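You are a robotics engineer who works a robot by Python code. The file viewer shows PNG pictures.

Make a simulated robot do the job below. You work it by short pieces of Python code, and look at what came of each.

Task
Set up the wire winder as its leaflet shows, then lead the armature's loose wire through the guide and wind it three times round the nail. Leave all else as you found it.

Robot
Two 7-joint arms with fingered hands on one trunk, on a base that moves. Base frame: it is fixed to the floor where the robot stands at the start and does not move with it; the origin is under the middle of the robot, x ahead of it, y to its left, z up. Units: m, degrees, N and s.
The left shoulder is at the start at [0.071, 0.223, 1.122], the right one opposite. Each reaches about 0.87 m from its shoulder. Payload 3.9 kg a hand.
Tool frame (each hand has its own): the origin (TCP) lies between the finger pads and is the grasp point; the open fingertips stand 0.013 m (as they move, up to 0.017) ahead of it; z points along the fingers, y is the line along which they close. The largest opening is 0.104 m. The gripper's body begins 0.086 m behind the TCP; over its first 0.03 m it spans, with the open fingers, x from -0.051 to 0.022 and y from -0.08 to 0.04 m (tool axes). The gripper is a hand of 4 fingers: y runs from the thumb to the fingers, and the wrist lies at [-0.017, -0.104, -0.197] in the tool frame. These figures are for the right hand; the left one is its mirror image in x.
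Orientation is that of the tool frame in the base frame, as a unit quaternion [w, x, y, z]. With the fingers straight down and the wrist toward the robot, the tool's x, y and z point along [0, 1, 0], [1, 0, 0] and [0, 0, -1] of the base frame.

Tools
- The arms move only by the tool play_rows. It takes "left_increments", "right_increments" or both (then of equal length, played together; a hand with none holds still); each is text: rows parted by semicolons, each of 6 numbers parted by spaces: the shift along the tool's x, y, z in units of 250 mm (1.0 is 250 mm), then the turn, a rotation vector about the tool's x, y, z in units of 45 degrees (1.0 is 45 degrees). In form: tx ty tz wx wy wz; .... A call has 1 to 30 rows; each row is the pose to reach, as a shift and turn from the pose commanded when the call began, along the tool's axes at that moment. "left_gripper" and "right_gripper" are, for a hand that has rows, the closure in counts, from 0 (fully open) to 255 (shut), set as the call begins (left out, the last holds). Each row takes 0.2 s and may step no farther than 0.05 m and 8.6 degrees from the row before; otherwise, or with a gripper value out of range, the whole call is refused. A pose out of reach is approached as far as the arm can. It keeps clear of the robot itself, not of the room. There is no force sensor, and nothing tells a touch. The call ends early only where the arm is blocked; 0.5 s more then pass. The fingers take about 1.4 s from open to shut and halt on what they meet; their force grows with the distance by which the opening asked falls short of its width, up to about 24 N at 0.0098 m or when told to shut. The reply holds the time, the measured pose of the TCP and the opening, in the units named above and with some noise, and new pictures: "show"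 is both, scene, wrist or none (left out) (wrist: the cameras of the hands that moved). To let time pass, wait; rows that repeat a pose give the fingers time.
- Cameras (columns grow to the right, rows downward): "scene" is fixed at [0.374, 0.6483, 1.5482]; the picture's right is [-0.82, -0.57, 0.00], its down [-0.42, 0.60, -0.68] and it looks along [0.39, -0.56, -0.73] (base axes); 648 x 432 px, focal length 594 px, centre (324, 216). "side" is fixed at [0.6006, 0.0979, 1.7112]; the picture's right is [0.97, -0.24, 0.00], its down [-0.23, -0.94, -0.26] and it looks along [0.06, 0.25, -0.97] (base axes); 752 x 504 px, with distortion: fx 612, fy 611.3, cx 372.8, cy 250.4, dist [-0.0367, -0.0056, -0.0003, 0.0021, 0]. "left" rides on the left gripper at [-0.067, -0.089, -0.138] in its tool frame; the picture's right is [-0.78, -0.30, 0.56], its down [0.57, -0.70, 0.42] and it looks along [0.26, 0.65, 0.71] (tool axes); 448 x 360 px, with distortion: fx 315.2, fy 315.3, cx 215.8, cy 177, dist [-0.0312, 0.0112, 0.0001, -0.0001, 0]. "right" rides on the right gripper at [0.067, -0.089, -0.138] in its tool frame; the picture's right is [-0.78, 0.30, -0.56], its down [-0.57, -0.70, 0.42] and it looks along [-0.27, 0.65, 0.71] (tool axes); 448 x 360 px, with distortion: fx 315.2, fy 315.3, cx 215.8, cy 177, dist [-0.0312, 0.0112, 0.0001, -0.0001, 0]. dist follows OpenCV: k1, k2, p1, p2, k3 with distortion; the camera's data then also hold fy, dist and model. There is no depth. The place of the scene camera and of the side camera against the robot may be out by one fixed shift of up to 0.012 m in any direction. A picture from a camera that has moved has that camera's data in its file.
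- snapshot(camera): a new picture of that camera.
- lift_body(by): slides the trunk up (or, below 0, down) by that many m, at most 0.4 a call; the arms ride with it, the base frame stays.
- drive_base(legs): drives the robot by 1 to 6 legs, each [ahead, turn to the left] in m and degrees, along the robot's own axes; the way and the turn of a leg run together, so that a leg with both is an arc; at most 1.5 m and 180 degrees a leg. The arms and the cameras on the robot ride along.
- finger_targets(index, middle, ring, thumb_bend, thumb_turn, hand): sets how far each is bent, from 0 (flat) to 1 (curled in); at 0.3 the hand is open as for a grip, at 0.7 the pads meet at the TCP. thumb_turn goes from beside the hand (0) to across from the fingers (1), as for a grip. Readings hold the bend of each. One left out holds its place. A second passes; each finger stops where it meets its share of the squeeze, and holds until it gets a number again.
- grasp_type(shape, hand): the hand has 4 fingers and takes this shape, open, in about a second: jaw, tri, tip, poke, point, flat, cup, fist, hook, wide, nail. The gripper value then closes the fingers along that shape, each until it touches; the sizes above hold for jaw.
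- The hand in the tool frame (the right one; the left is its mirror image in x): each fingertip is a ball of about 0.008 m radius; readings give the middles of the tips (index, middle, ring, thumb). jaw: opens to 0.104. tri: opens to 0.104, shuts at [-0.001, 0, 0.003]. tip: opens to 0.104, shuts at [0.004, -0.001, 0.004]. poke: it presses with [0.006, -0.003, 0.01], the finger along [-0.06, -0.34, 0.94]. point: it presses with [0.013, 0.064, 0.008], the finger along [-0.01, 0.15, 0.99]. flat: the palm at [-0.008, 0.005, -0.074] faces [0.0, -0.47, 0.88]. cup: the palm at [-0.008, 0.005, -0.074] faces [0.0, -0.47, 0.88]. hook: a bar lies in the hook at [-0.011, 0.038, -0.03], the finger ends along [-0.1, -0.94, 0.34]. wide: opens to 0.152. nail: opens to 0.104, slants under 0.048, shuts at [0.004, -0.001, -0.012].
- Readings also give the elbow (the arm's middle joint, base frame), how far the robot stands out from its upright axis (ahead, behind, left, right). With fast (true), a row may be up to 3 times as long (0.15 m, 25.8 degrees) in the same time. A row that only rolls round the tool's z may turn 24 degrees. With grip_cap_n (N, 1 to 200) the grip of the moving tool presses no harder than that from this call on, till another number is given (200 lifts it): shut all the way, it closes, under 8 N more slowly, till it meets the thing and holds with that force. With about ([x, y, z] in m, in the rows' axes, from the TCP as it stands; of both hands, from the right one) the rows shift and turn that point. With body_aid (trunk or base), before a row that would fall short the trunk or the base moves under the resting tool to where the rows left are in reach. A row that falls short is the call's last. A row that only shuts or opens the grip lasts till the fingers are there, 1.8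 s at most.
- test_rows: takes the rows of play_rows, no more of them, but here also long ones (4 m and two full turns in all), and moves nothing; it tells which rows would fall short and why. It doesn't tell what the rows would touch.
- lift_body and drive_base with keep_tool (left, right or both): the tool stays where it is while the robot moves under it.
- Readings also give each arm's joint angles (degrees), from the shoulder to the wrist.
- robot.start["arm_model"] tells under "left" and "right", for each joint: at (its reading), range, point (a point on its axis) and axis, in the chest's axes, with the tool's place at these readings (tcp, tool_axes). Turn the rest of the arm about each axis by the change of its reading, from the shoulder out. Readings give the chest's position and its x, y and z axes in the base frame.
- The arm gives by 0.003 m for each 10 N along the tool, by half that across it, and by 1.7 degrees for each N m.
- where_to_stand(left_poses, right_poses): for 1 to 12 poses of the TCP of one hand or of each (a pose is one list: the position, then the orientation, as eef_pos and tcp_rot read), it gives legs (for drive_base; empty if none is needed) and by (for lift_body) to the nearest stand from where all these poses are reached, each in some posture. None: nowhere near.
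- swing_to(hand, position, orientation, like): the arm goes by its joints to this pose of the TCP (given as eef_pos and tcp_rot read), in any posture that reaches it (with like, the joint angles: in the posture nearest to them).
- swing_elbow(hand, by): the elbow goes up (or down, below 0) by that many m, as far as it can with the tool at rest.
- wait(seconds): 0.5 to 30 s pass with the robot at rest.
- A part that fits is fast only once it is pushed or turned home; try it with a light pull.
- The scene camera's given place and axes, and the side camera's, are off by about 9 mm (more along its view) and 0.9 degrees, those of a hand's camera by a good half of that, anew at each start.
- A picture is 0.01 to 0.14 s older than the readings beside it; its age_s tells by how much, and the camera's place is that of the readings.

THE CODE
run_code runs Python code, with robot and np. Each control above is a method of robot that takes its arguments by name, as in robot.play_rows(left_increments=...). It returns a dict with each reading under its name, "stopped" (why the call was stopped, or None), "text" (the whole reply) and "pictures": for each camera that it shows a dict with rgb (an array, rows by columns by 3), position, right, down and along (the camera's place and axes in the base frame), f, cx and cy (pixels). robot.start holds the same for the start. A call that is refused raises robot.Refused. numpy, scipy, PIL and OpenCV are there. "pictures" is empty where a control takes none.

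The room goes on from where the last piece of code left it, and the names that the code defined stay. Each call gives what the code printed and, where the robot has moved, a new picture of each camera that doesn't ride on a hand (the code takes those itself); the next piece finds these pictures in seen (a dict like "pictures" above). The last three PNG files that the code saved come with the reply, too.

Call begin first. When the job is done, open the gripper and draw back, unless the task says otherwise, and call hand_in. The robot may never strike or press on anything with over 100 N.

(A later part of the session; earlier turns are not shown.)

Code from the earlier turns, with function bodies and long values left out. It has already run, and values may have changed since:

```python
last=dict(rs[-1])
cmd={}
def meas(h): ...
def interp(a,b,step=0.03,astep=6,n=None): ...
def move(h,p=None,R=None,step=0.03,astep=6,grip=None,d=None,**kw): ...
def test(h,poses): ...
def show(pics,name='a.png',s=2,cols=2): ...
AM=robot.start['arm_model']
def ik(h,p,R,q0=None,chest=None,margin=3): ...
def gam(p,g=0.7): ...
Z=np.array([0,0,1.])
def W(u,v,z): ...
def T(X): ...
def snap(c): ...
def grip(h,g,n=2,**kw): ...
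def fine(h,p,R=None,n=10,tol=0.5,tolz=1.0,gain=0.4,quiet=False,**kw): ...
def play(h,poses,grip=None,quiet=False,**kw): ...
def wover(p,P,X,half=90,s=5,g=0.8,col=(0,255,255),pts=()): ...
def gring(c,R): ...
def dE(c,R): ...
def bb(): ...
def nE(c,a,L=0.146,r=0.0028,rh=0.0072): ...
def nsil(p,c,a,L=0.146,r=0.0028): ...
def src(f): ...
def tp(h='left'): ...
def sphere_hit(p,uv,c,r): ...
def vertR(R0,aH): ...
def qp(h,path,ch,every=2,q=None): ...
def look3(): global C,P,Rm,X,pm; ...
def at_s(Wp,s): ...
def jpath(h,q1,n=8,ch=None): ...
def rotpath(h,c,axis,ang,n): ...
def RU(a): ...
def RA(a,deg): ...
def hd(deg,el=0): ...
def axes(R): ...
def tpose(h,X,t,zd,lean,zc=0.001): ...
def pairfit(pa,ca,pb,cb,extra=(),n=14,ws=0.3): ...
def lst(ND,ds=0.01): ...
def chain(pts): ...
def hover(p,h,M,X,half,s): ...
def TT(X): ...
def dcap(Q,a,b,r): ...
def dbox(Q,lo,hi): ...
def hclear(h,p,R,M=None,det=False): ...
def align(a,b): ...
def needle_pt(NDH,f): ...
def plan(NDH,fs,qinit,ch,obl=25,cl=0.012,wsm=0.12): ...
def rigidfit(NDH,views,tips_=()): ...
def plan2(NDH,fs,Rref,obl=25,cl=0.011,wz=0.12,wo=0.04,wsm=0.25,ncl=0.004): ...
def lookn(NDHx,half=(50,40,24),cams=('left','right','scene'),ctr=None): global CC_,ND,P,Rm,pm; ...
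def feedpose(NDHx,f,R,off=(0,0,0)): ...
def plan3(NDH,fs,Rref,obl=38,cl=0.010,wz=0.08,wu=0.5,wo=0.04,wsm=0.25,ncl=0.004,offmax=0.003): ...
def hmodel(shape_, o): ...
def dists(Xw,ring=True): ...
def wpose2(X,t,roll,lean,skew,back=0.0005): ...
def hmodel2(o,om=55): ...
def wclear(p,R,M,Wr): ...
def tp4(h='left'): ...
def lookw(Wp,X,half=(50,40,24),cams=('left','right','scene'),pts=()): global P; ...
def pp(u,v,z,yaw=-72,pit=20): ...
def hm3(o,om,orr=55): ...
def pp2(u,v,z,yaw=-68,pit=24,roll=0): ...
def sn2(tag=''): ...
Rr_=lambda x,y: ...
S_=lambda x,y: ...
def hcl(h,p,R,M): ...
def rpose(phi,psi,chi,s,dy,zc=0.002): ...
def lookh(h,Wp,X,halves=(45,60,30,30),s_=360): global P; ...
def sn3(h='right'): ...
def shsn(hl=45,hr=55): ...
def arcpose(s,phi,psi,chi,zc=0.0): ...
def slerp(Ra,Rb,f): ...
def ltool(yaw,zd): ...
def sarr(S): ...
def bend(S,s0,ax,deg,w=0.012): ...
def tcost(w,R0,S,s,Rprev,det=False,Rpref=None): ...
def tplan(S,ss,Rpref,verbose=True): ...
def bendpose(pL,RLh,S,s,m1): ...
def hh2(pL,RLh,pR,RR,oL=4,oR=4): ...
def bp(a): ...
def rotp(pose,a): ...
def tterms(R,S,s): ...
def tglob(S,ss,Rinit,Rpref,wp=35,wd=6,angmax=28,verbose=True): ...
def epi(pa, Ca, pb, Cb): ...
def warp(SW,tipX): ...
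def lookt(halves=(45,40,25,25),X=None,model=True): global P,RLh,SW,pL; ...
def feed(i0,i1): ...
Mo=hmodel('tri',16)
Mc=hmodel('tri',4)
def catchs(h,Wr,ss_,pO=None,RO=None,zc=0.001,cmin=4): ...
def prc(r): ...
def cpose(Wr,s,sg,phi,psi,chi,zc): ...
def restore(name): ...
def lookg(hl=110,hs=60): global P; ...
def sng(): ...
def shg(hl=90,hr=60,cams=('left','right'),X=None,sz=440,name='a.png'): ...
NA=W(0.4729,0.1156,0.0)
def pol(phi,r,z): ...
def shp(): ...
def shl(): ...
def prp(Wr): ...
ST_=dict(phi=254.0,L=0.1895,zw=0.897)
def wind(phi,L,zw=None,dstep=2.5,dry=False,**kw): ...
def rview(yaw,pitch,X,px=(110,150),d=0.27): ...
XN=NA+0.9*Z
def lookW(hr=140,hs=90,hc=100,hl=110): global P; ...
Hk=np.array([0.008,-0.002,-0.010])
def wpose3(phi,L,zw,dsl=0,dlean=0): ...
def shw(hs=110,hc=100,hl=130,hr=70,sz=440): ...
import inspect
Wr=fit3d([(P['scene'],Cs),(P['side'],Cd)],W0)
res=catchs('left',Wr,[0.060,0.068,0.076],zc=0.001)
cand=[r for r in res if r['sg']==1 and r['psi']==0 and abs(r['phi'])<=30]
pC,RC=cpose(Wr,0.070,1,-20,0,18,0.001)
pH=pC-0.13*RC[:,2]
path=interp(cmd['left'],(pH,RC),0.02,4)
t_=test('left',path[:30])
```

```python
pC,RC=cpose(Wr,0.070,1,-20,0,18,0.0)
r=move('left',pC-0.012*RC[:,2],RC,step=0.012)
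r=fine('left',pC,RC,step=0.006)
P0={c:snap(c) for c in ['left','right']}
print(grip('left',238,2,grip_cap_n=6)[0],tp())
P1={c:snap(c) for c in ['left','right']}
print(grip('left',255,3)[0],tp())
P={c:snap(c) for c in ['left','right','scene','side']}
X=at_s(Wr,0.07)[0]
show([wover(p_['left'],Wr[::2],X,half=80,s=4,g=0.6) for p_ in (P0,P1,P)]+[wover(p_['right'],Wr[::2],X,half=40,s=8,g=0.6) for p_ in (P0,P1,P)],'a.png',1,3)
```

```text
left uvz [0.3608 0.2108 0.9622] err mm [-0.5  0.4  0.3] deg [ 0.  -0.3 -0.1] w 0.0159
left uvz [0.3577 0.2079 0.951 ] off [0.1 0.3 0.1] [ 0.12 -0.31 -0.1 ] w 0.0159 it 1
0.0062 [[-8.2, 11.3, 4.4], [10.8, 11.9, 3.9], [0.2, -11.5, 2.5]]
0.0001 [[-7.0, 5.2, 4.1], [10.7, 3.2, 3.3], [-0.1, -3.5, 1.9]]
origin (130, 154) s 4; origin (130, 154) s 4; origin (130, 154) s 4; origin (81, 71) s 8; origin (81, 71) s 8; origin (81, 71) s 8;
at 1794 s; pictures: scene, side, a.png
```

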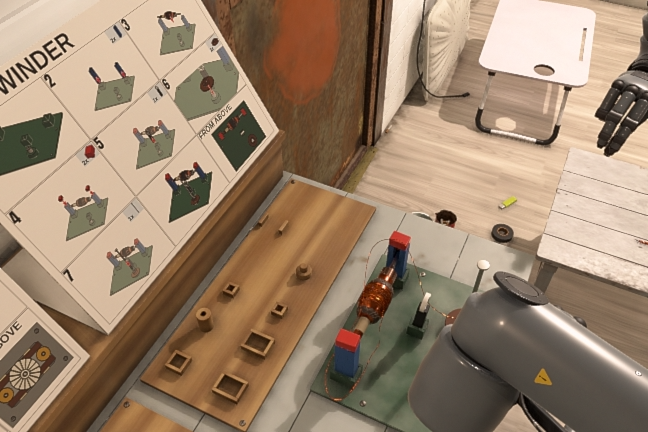

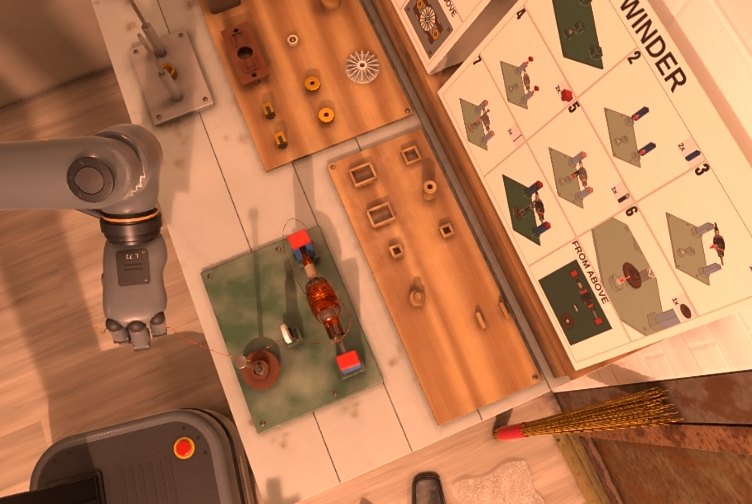

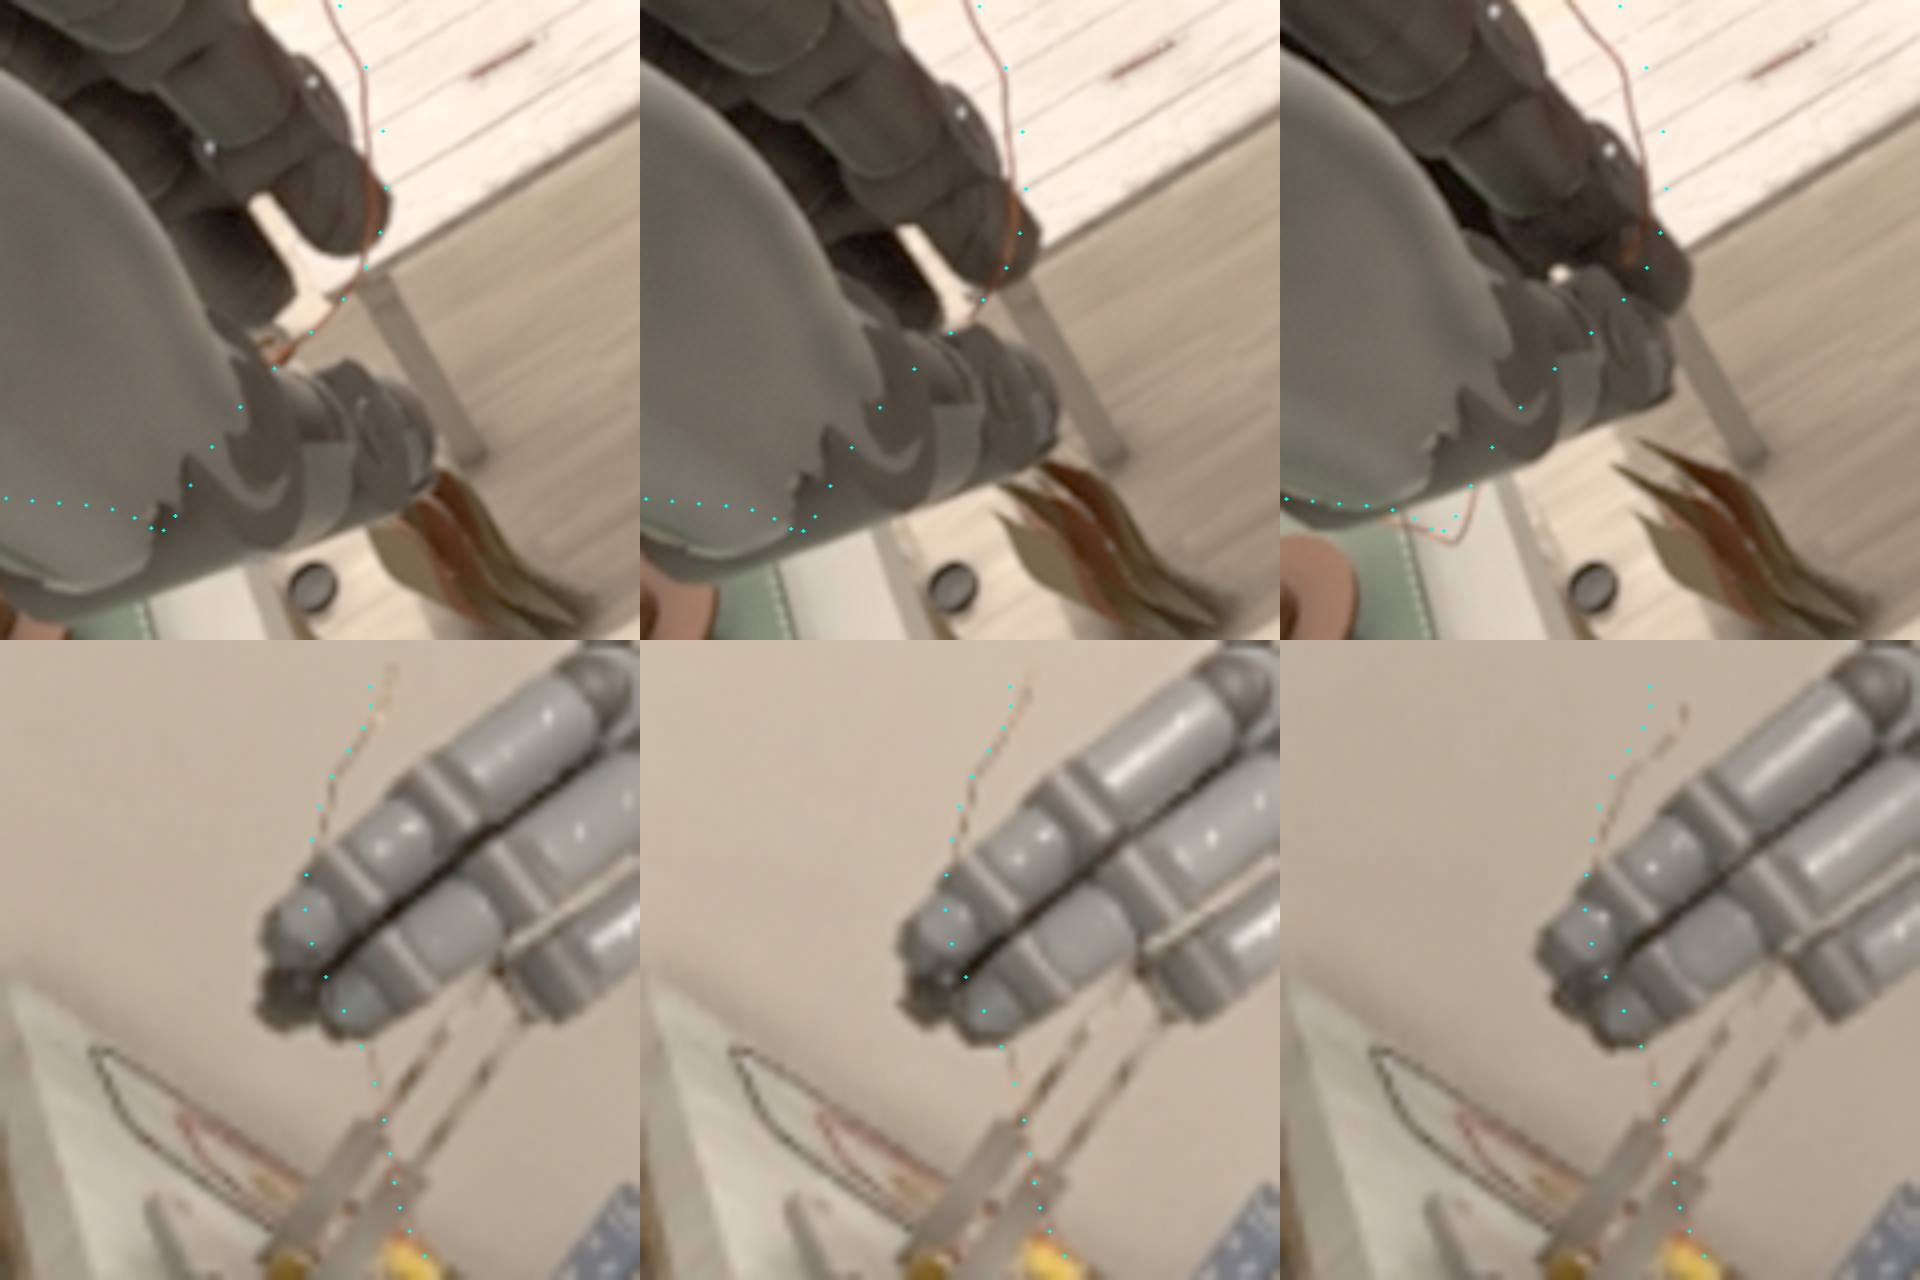

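```python
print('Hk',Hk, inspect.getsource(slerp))
pL,RL0=cmd['left']; zw=0.897
hkW=pL+RL0@Hk; L0=np.linalg.norm(hkW-(NA+zw*Z)); d_=T(pL)-T(NA+zw*Z); print('NA',T(NA),'L0',L0,'phi',np.degrees(np.arctan2(d_[1],d_[0]))+360,'slope',np.degrees(np.arctan2(d_[2],np.hypot(*d_[:2]))))
def wgen(phi,L,zw,sl_,R):
    d=hd(phi)*np.cos(np.radians(sl_))+Z*np.sin(np.radians(sl_)); dt=R.T@-d
    e=R@Hk; D=-(e@d)+np.sqrt((e@d)**2-e@e+L*L); p=NA+zw*Z+D*d
    return p,R,dict(al=round(np.degrees(np.arctan2(dt[0],dt[1]))%360),gam=round(np.degrees(np.arccos(dt[2]))),r=round(D*np.cos(np.radians(sl_))*1000),z=round(float(p[2]),3))
for ph in (501,614,635,660,685,705,735,760,790,825,860,890):
    print(ph,wpose3(ph,L0-0.03*(ph-501)/360,0.9,dsl=5)[2])
print(wgen(501.3,L0,zw,20,RL0)[2])
```

```text
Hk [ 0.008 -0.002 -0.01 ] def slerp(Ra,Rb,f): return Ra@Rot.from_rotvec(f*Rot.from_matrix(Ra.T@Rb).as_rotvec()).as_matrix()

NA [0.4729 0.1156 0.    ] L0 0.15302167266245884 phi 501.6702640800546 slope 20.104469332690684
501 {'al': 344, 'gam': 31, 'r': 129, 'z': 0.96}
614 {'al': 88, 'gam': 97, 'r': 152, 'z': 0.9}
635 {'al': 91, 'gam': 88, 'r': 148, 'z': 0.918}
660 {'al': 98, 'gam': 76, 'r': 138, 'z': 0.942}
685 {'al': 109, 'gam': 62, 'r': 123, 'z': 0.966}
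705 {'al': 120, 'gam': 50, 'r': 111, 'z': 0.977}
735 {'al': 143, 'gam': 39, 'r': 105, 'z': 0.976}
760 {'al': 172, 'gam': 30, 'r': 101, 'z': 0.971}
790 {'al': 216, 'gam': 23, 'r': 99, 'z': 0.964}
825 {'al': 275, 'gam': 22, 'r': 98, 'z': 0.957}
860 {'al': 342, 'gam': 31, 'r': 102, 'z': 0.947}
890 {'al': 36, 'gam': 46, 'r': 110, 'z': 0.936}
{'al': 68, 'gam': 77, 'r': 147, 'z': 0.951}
at 1794 s; pictures: none, as the robot has not moved
```

```python
R614=wpose3(614,0.152,0.897)[1]
def seg2(ph,ph0=501.7,ph1=614,Ra=RL0,Rb=R614,La=L0,Lb=0.152,s0=20.1,s1=2,zw=0.897):
    f_=(ph-ph0)/(ph1-ph0); return wgen(ph,La+(Lb-La)*f_,zw,s0+(s1-s0)*min(1,f_*1.3),slerp(Ra,Rb,f_))
phs=np.linspace(501.7,614,46)
for ph in phs[::5]: print(round(ph),seg2(ph)[2],round(hclear('left',*seg2(ph)[:2],Mc)*1000),hh2(*seg2(ph)[:2],*meas('right'),4,20))
path=[seg2(ph)[:2] for ph in phs[1:]]
t_=test('left',path[:30])
SN=[]
if 'every' in t_['text'].split('\n')[0]:
    r=play('left',path[:10]); print(tp()); sng(); shw(sz=480)
```

```text
502 {'al': 69, 'gam': 77, 'r': 147, 'z': 0.951} 80 376
514 {'al': 69, 'gam': 82, 'r': 150, 'z': 0.944} 80 351
527 {'al': 71, 'gam': 86, 'r': 153, 'z': 0.938} 80 323
539 {'al': 72, 'gam': 90, 'r': 156, 'z': 0.931} 79 289
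552 {'al': 74, 'gam': 93, 'r': 158, 'z': 0.924} 80 255
564 {'al': 76, 'gam': 95, 'r': 159, 'z': 0.917} 81 222
577 {'al': 79, 'gam': 97, 'r': 160, 'z': 0.909} 84 193
589 {'al': 82, 'gam': 99, 'r': 161, 'z': 0.903} 77 174
602 {'al': 85, 'gam': 97, 'r': 161, 'z': 0.903} 67 167
614 {'al': 88, 'gam': 95, 'r': 160, 'z': 0.903} 65 138
every row is in reach
left fingertips at the last pose, as now bent (base frame): [[0.338, 0.061, 0.907], [0.347, 0.077, 0.903], [0.353, 0.111, 0.96], [0.335, 0.072, 0.906]]
left uvz [0.3239 0.1505 0.937 ] err mm [ 0.1 -0.5 -0.7] deg [-0.1 -0.2  0.2] w 0.0001
[[-7.0, 5.2, 4.1], [11.8, 1.9, 2.6], [0.1, -3.0, 1.8]]
origin (93, 105) s 3.4285714285714284; origin (160, 100) s 1.8461538461538463; origin (411, 193) s 2.4; origin (109, 273) s 2.1818181818181817;
at 1797 s; pictures: scene, side, a.png
```

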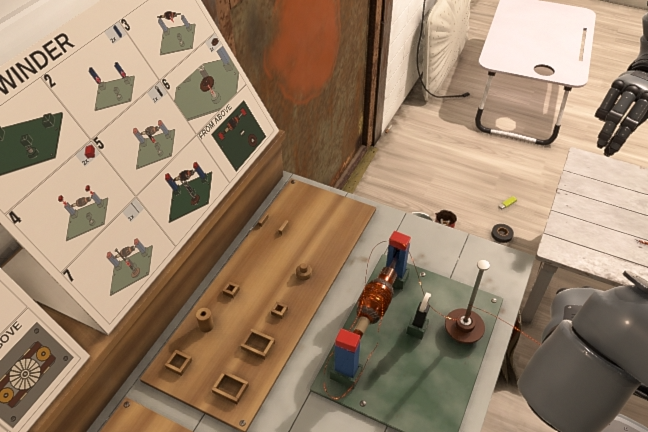

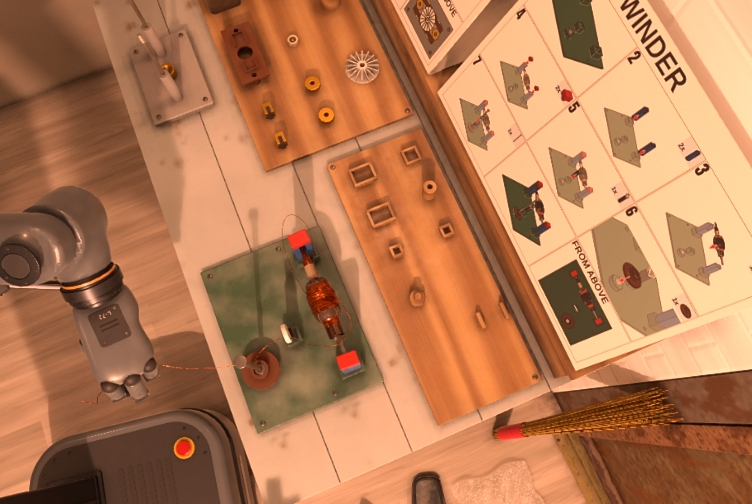

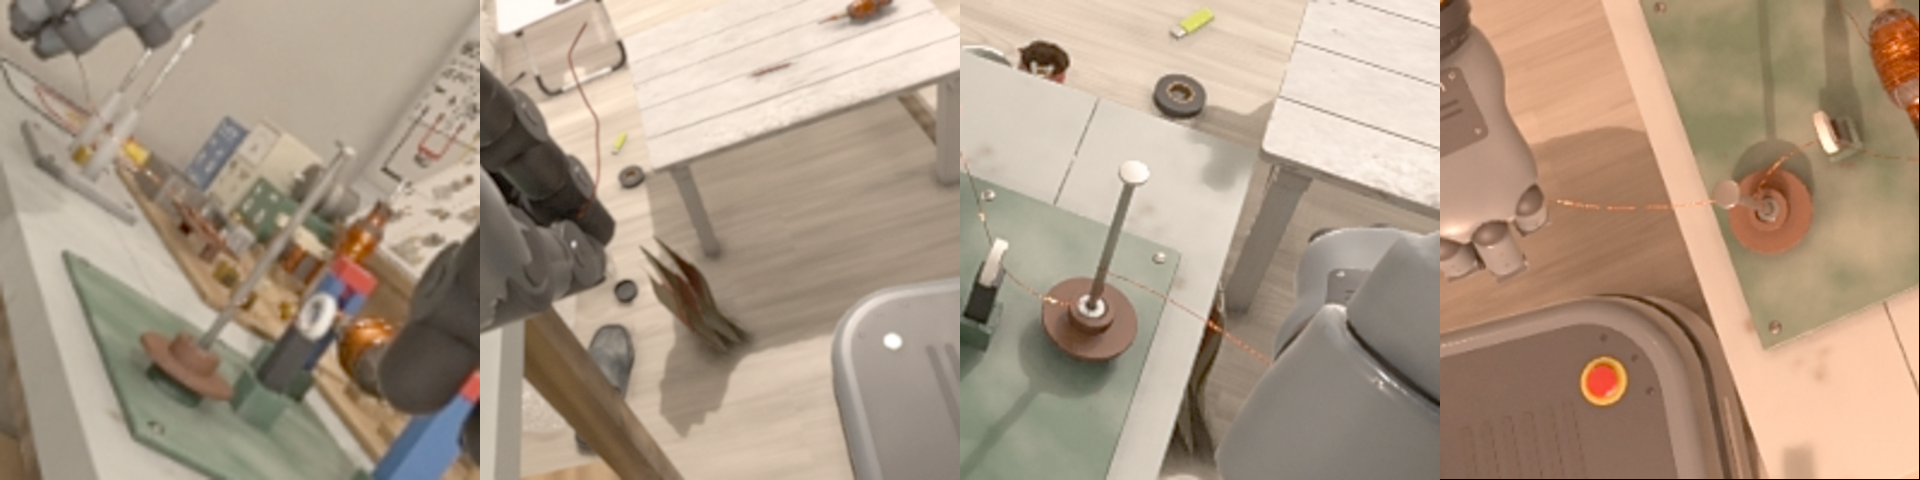

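```python
SN=[]
for a,b in ((10,22),(22,34),(34,45)):
    r=play('left',path[a:b]); print(tp()); sng()
    if r['stopped']: break
shw(sz=480)
ST_.update(phi=614,L=0.152,zw=0.897)
```

```text
left uvz [0.3207 0.0704 0.9195] err mm [-0.5  0.1 -1.4] deg [ 0.2 -0.4 -0.2] w 0.0001
[[-7.0, 5.2, 4.1], [11.8, 1.9, 2.6], [0.1, -3.0, 1.8]]
left uvz [ 0.3624 -0.0008  0.9027] err mm [ 0.1  0.3 -0.8] deg [-0.  -0.1 -0.4] w 0.0001
[[-7.0, 5.2, 4.1], [11.8, 1.9, 2.6], [0.1, -3.0, 1.8]]
left uvz [ 0.4292 -0.039   0.9022] err mm [ 0.5 -0.4 -0.4] deg [ 0.1 -0.1 -0.1] w 0.0001
[[-7.0, 5.2, 4.1], [11.8, 1.9, 2.6], [0.1, -3.0, 1.8]]
origin (93, 105) s 3.4285714285714284; origin (160, 100) s 1.8461538461538463; origin (411, 193) s 2.4; origin (109, 273) s 2.1818181818181817; origin (93, 105) s 3.4285714285714284; origin (160, 100) s 1.8461538461538463; origin (411, 193) s 2.4; origin (109, 273) s 2.1818181818181817; origin (93, 105) s 3.4285714285714284; origin (160, 100) s 1.8461538461538463; origin (411, 193) s 2.4; origin (109, 273) s 2.1818181818181817;
at 1805 s; pictures: scene, side, a.png
```

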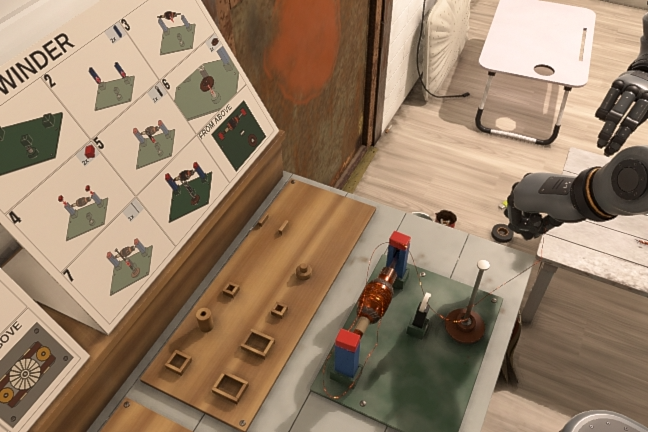

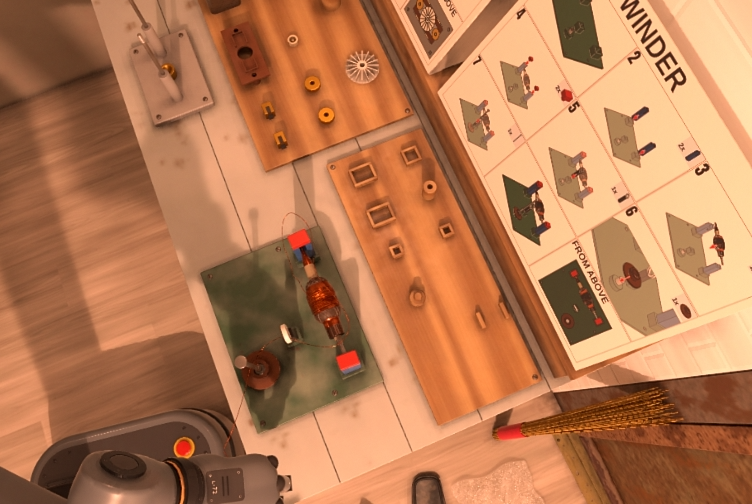

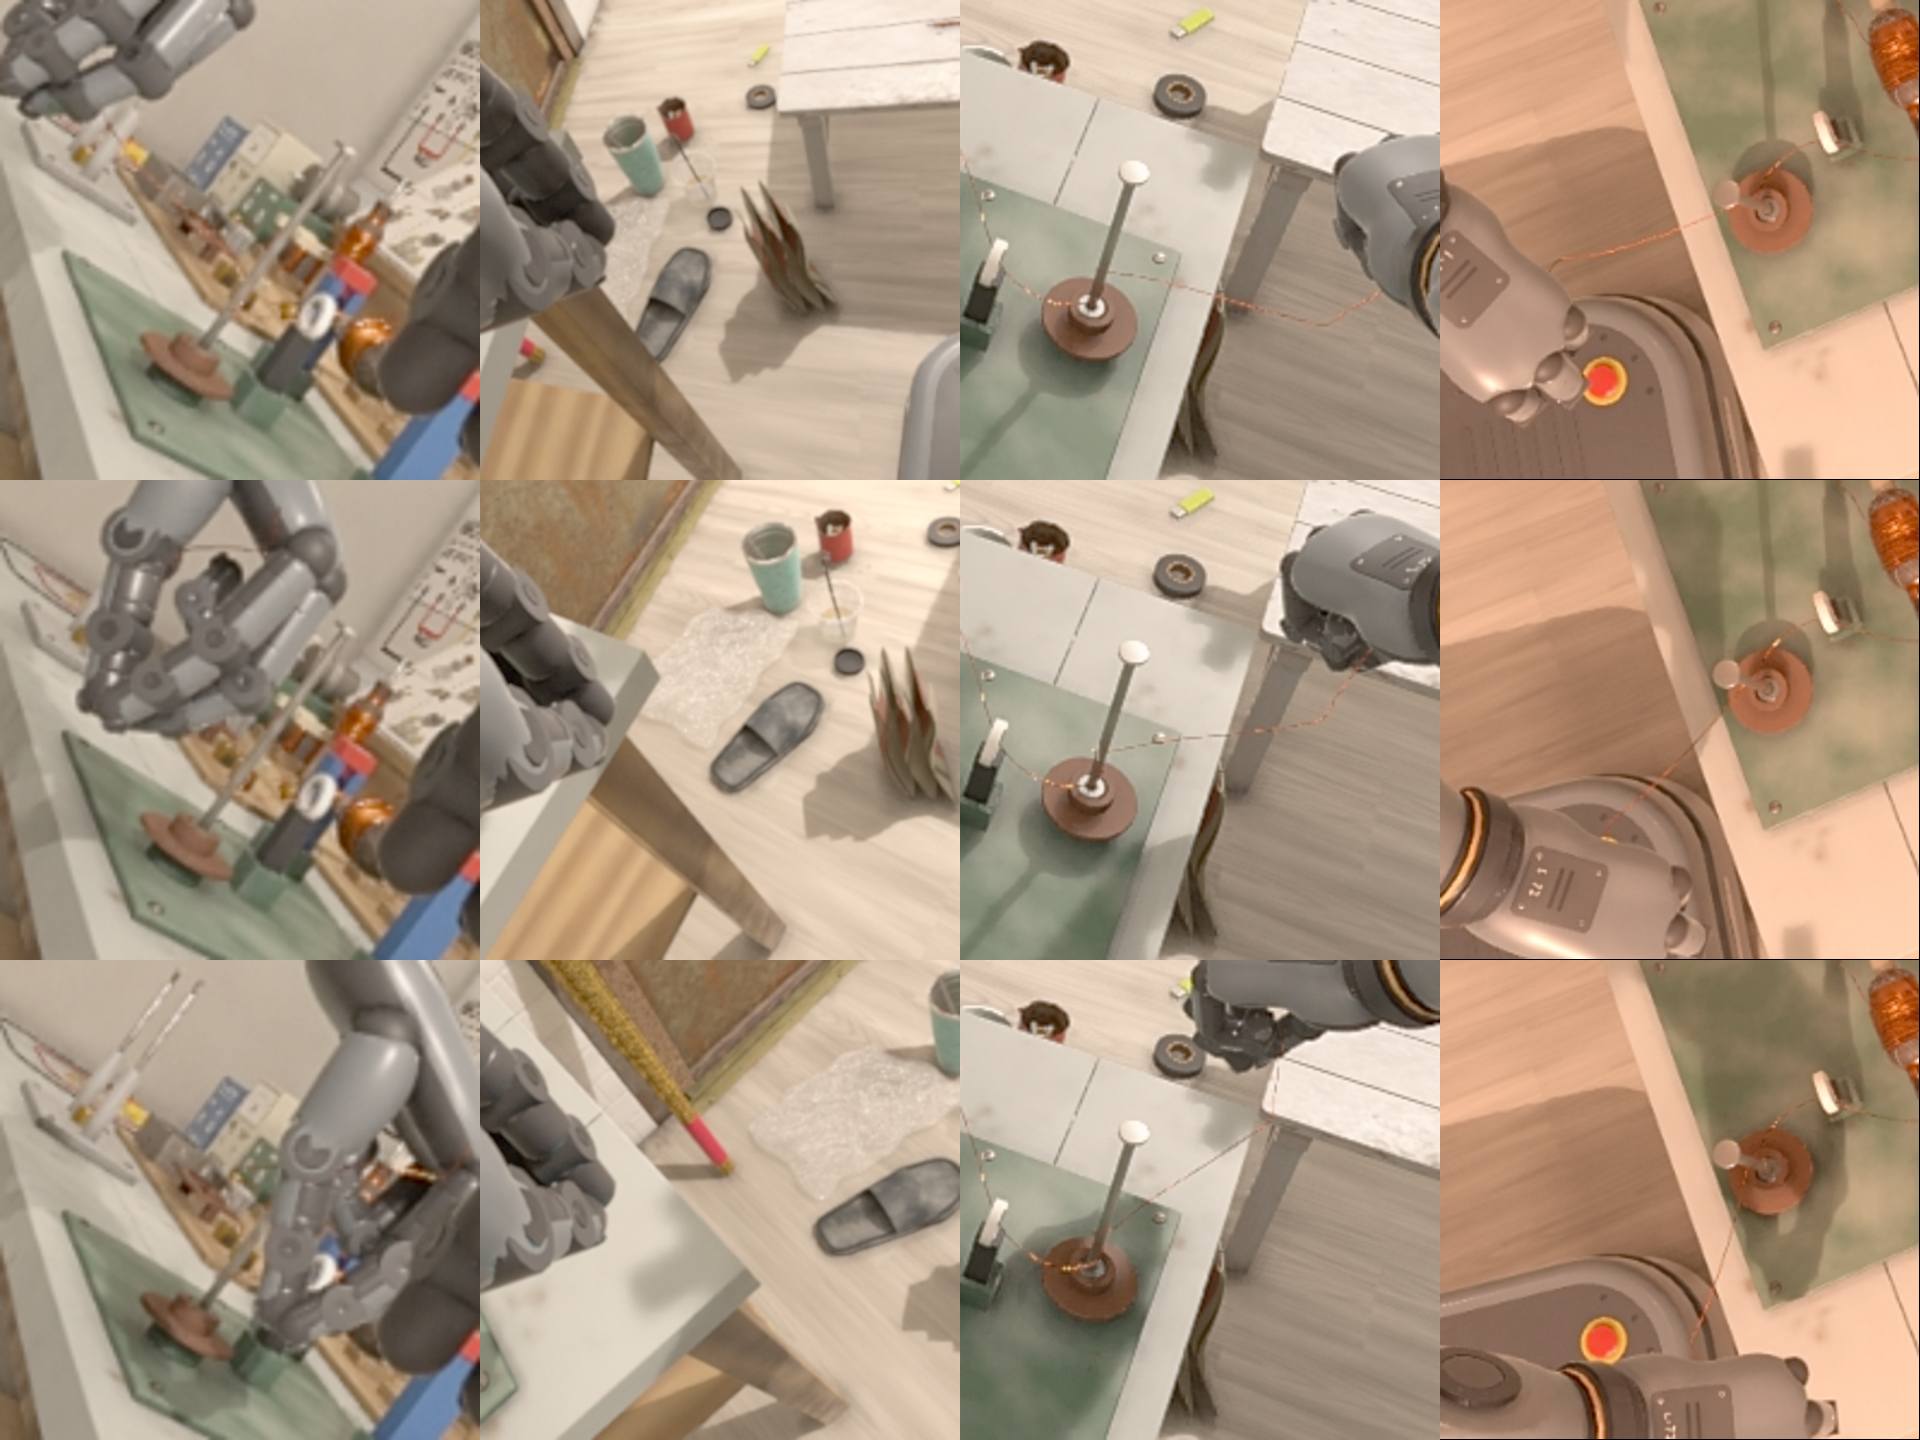

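```python
P={c:snap(c) for c in ['left','right','scene','side']}
pL,RLh=meas('left'); X=0.4*XN+0.6*pL
show([wover(P['right'],None,(150,130),half=130,s=3.5,g=0.6),gam(P['left'],0.6)['rgb'].repeat(2,0).repeat(2,1),wover(P['scene'],None,X,half=91,s=5,g=0.6),wover(P['side'],None,X,half=91,s=5,g=0.6)],'a.png',1,2)
```

```text
origin (20, 0) s 3.5; origin (419, 164) s 5; origin (167, 352) s 5;
at 1805 s; pictures: a.png
```

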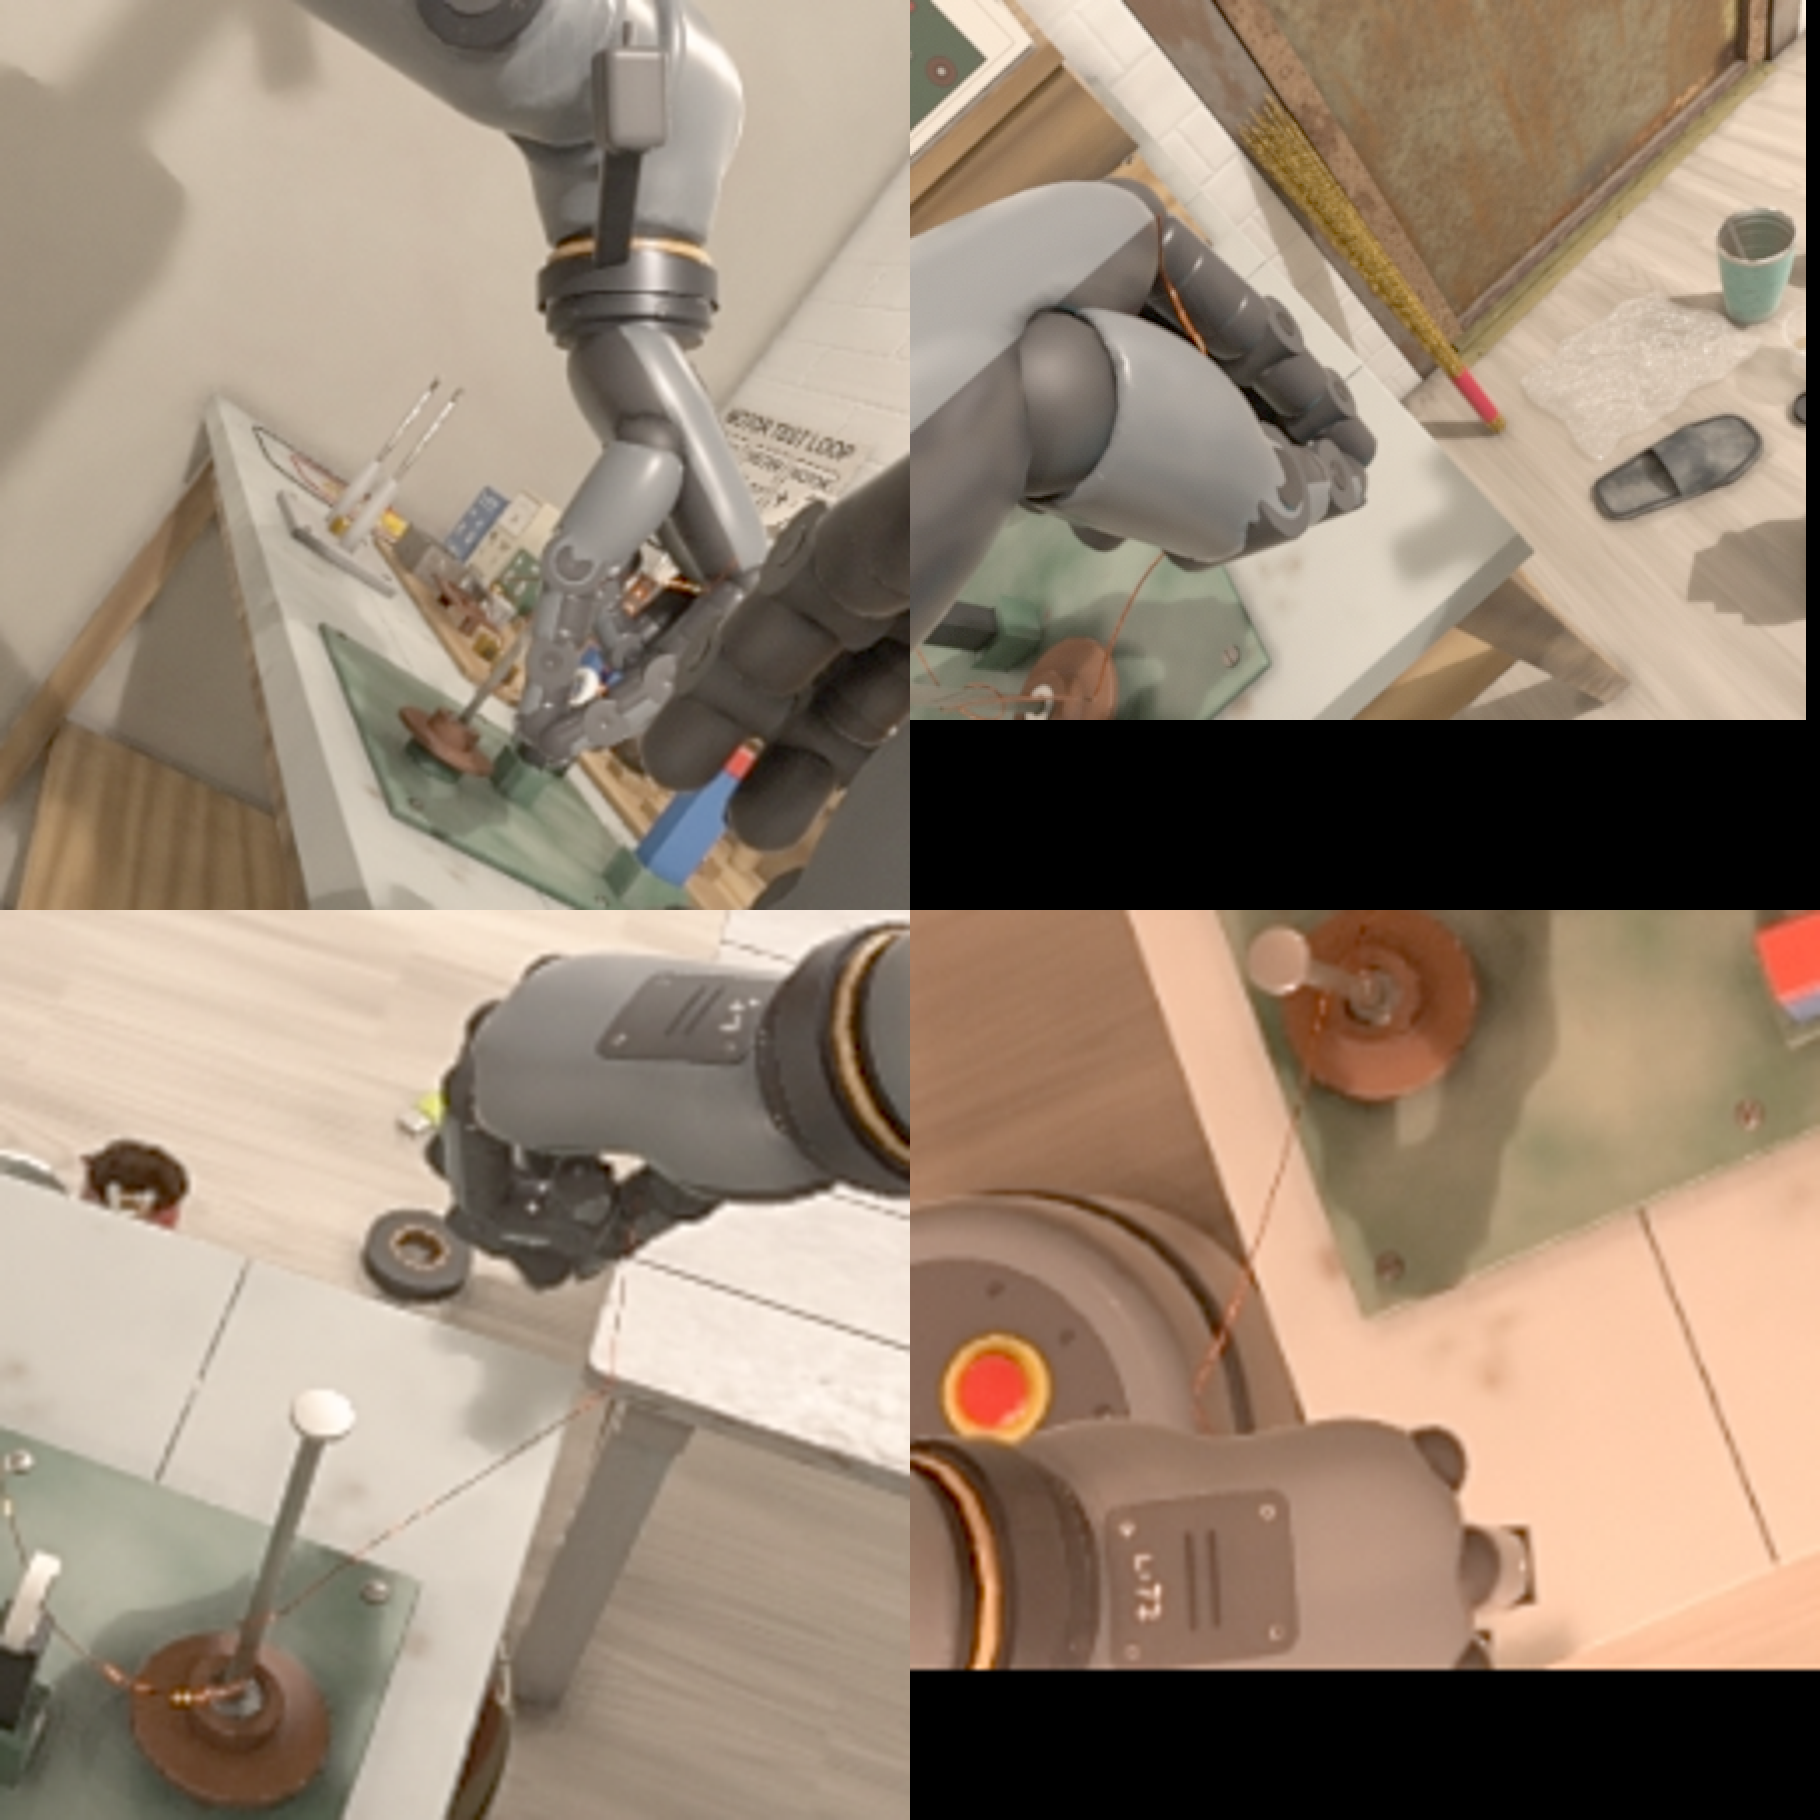

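```python
SN=[]
r=play('left',path[38:44][::-1]); 
print(grip('left',190,3)[0]); print(grip('left',140,3)[0],tp()); sng()
r=move('left',d=(0,0,0.04),step=0.01); sng()
show([wover(s[c],None,X,half=hh_,s=240/hh_,g=0.6) for s in SN for c,hh_,X in (('right',100,(150,150)),('left',170,(240,190)),('scene',100,W(0.41,0.03,0.94)),('side',100,W(0.41,0.05,0.94)))],'a.png',1,4)
```

```text
left uvz [ 0.3891 -0.0227  0.9015] err mm [-1.1 -0.5 -1.1] deg [ 0.2 -0.  -0.1] w 0.0001
0.026
0.0446 [[-10.1, 30.5, 3.6], [11.2, 30.3, 4.1], [-0.6, -32.4, 3.4]]
left uvz [ 0.3908 -0.0231  0.9421] err mm [ 0.6 -0.9 -0.5] deg [ 0.2 -0.  -0. ] w 0.0446
origin (50, 50) s 2.4; origin (70, 20) s 1.411764705882353; origin (443, 150) s 2.4; origin (116, 335) s 2.4; origin (50, 50) s 2.4; origin (70, 20) s 1.411764705882353; origin (443, 150) s 2.4; origin (116, 335) s 2.4;
at 1811 s; pictures: scene, side, a.png
```

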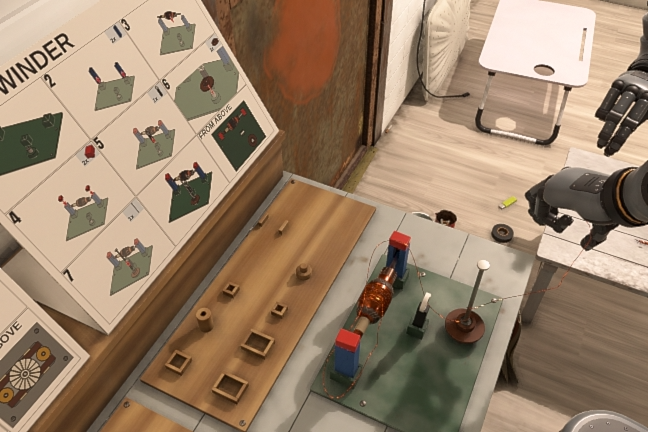

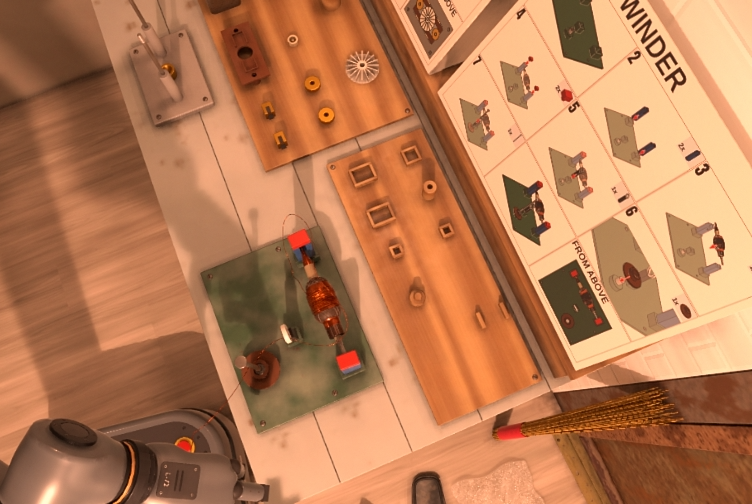

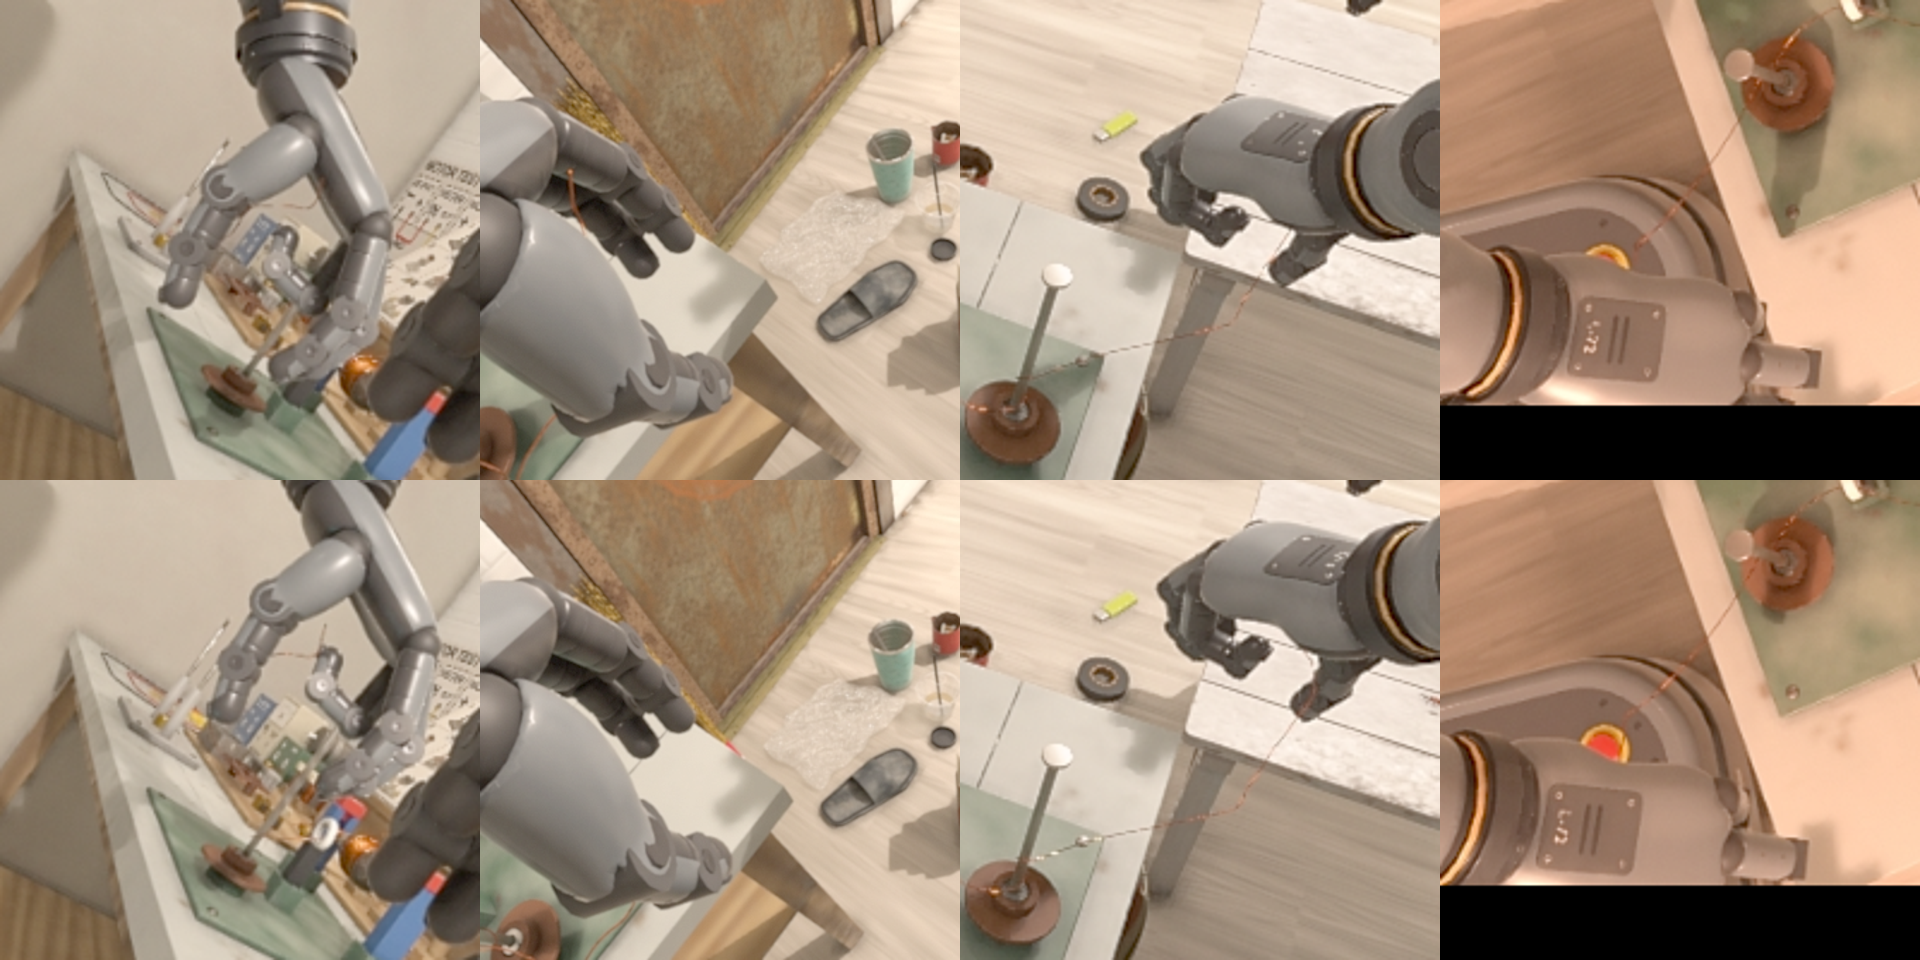

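```python
r=move('left',d=-0.012*cmd['left'][1][:,1]+0.02*Z,step=0.01)
r=move('left',d=(0,0,0.05),step=0.01)
sng()
s=SN[-1]
show([wover(s[c],None,X,half=hh_,s=440/hh_,g=0.6) for c,hh_,X in (('right',100,(150,150)),('left',170,(240,190)),('scene',100,W(0.41,0.03,0.94)),('side',100,W(0.41,0.05,0.94)))],'a.png',1,2)
```

```text
left uvz [ 0.3785 -0.0176  0.9603] err mm [-0.8 -0.5 -2.1] deg [ 0.1 -0.1 -0.1] w 0.0446
left uvz [ 0.3789 -0.018   1.0121] err mm [-0.5 -0.9 -0.3] deg [ 0.   0.  -0.1] w 0.0446
origin (50, 50) s 4.4; origin (70, 20) s 2.588235294117647; origin (443, 150) s 4.4; origin (116, 335) s 4.4;
at 1814 s; pictures: scene, side, a.png
```

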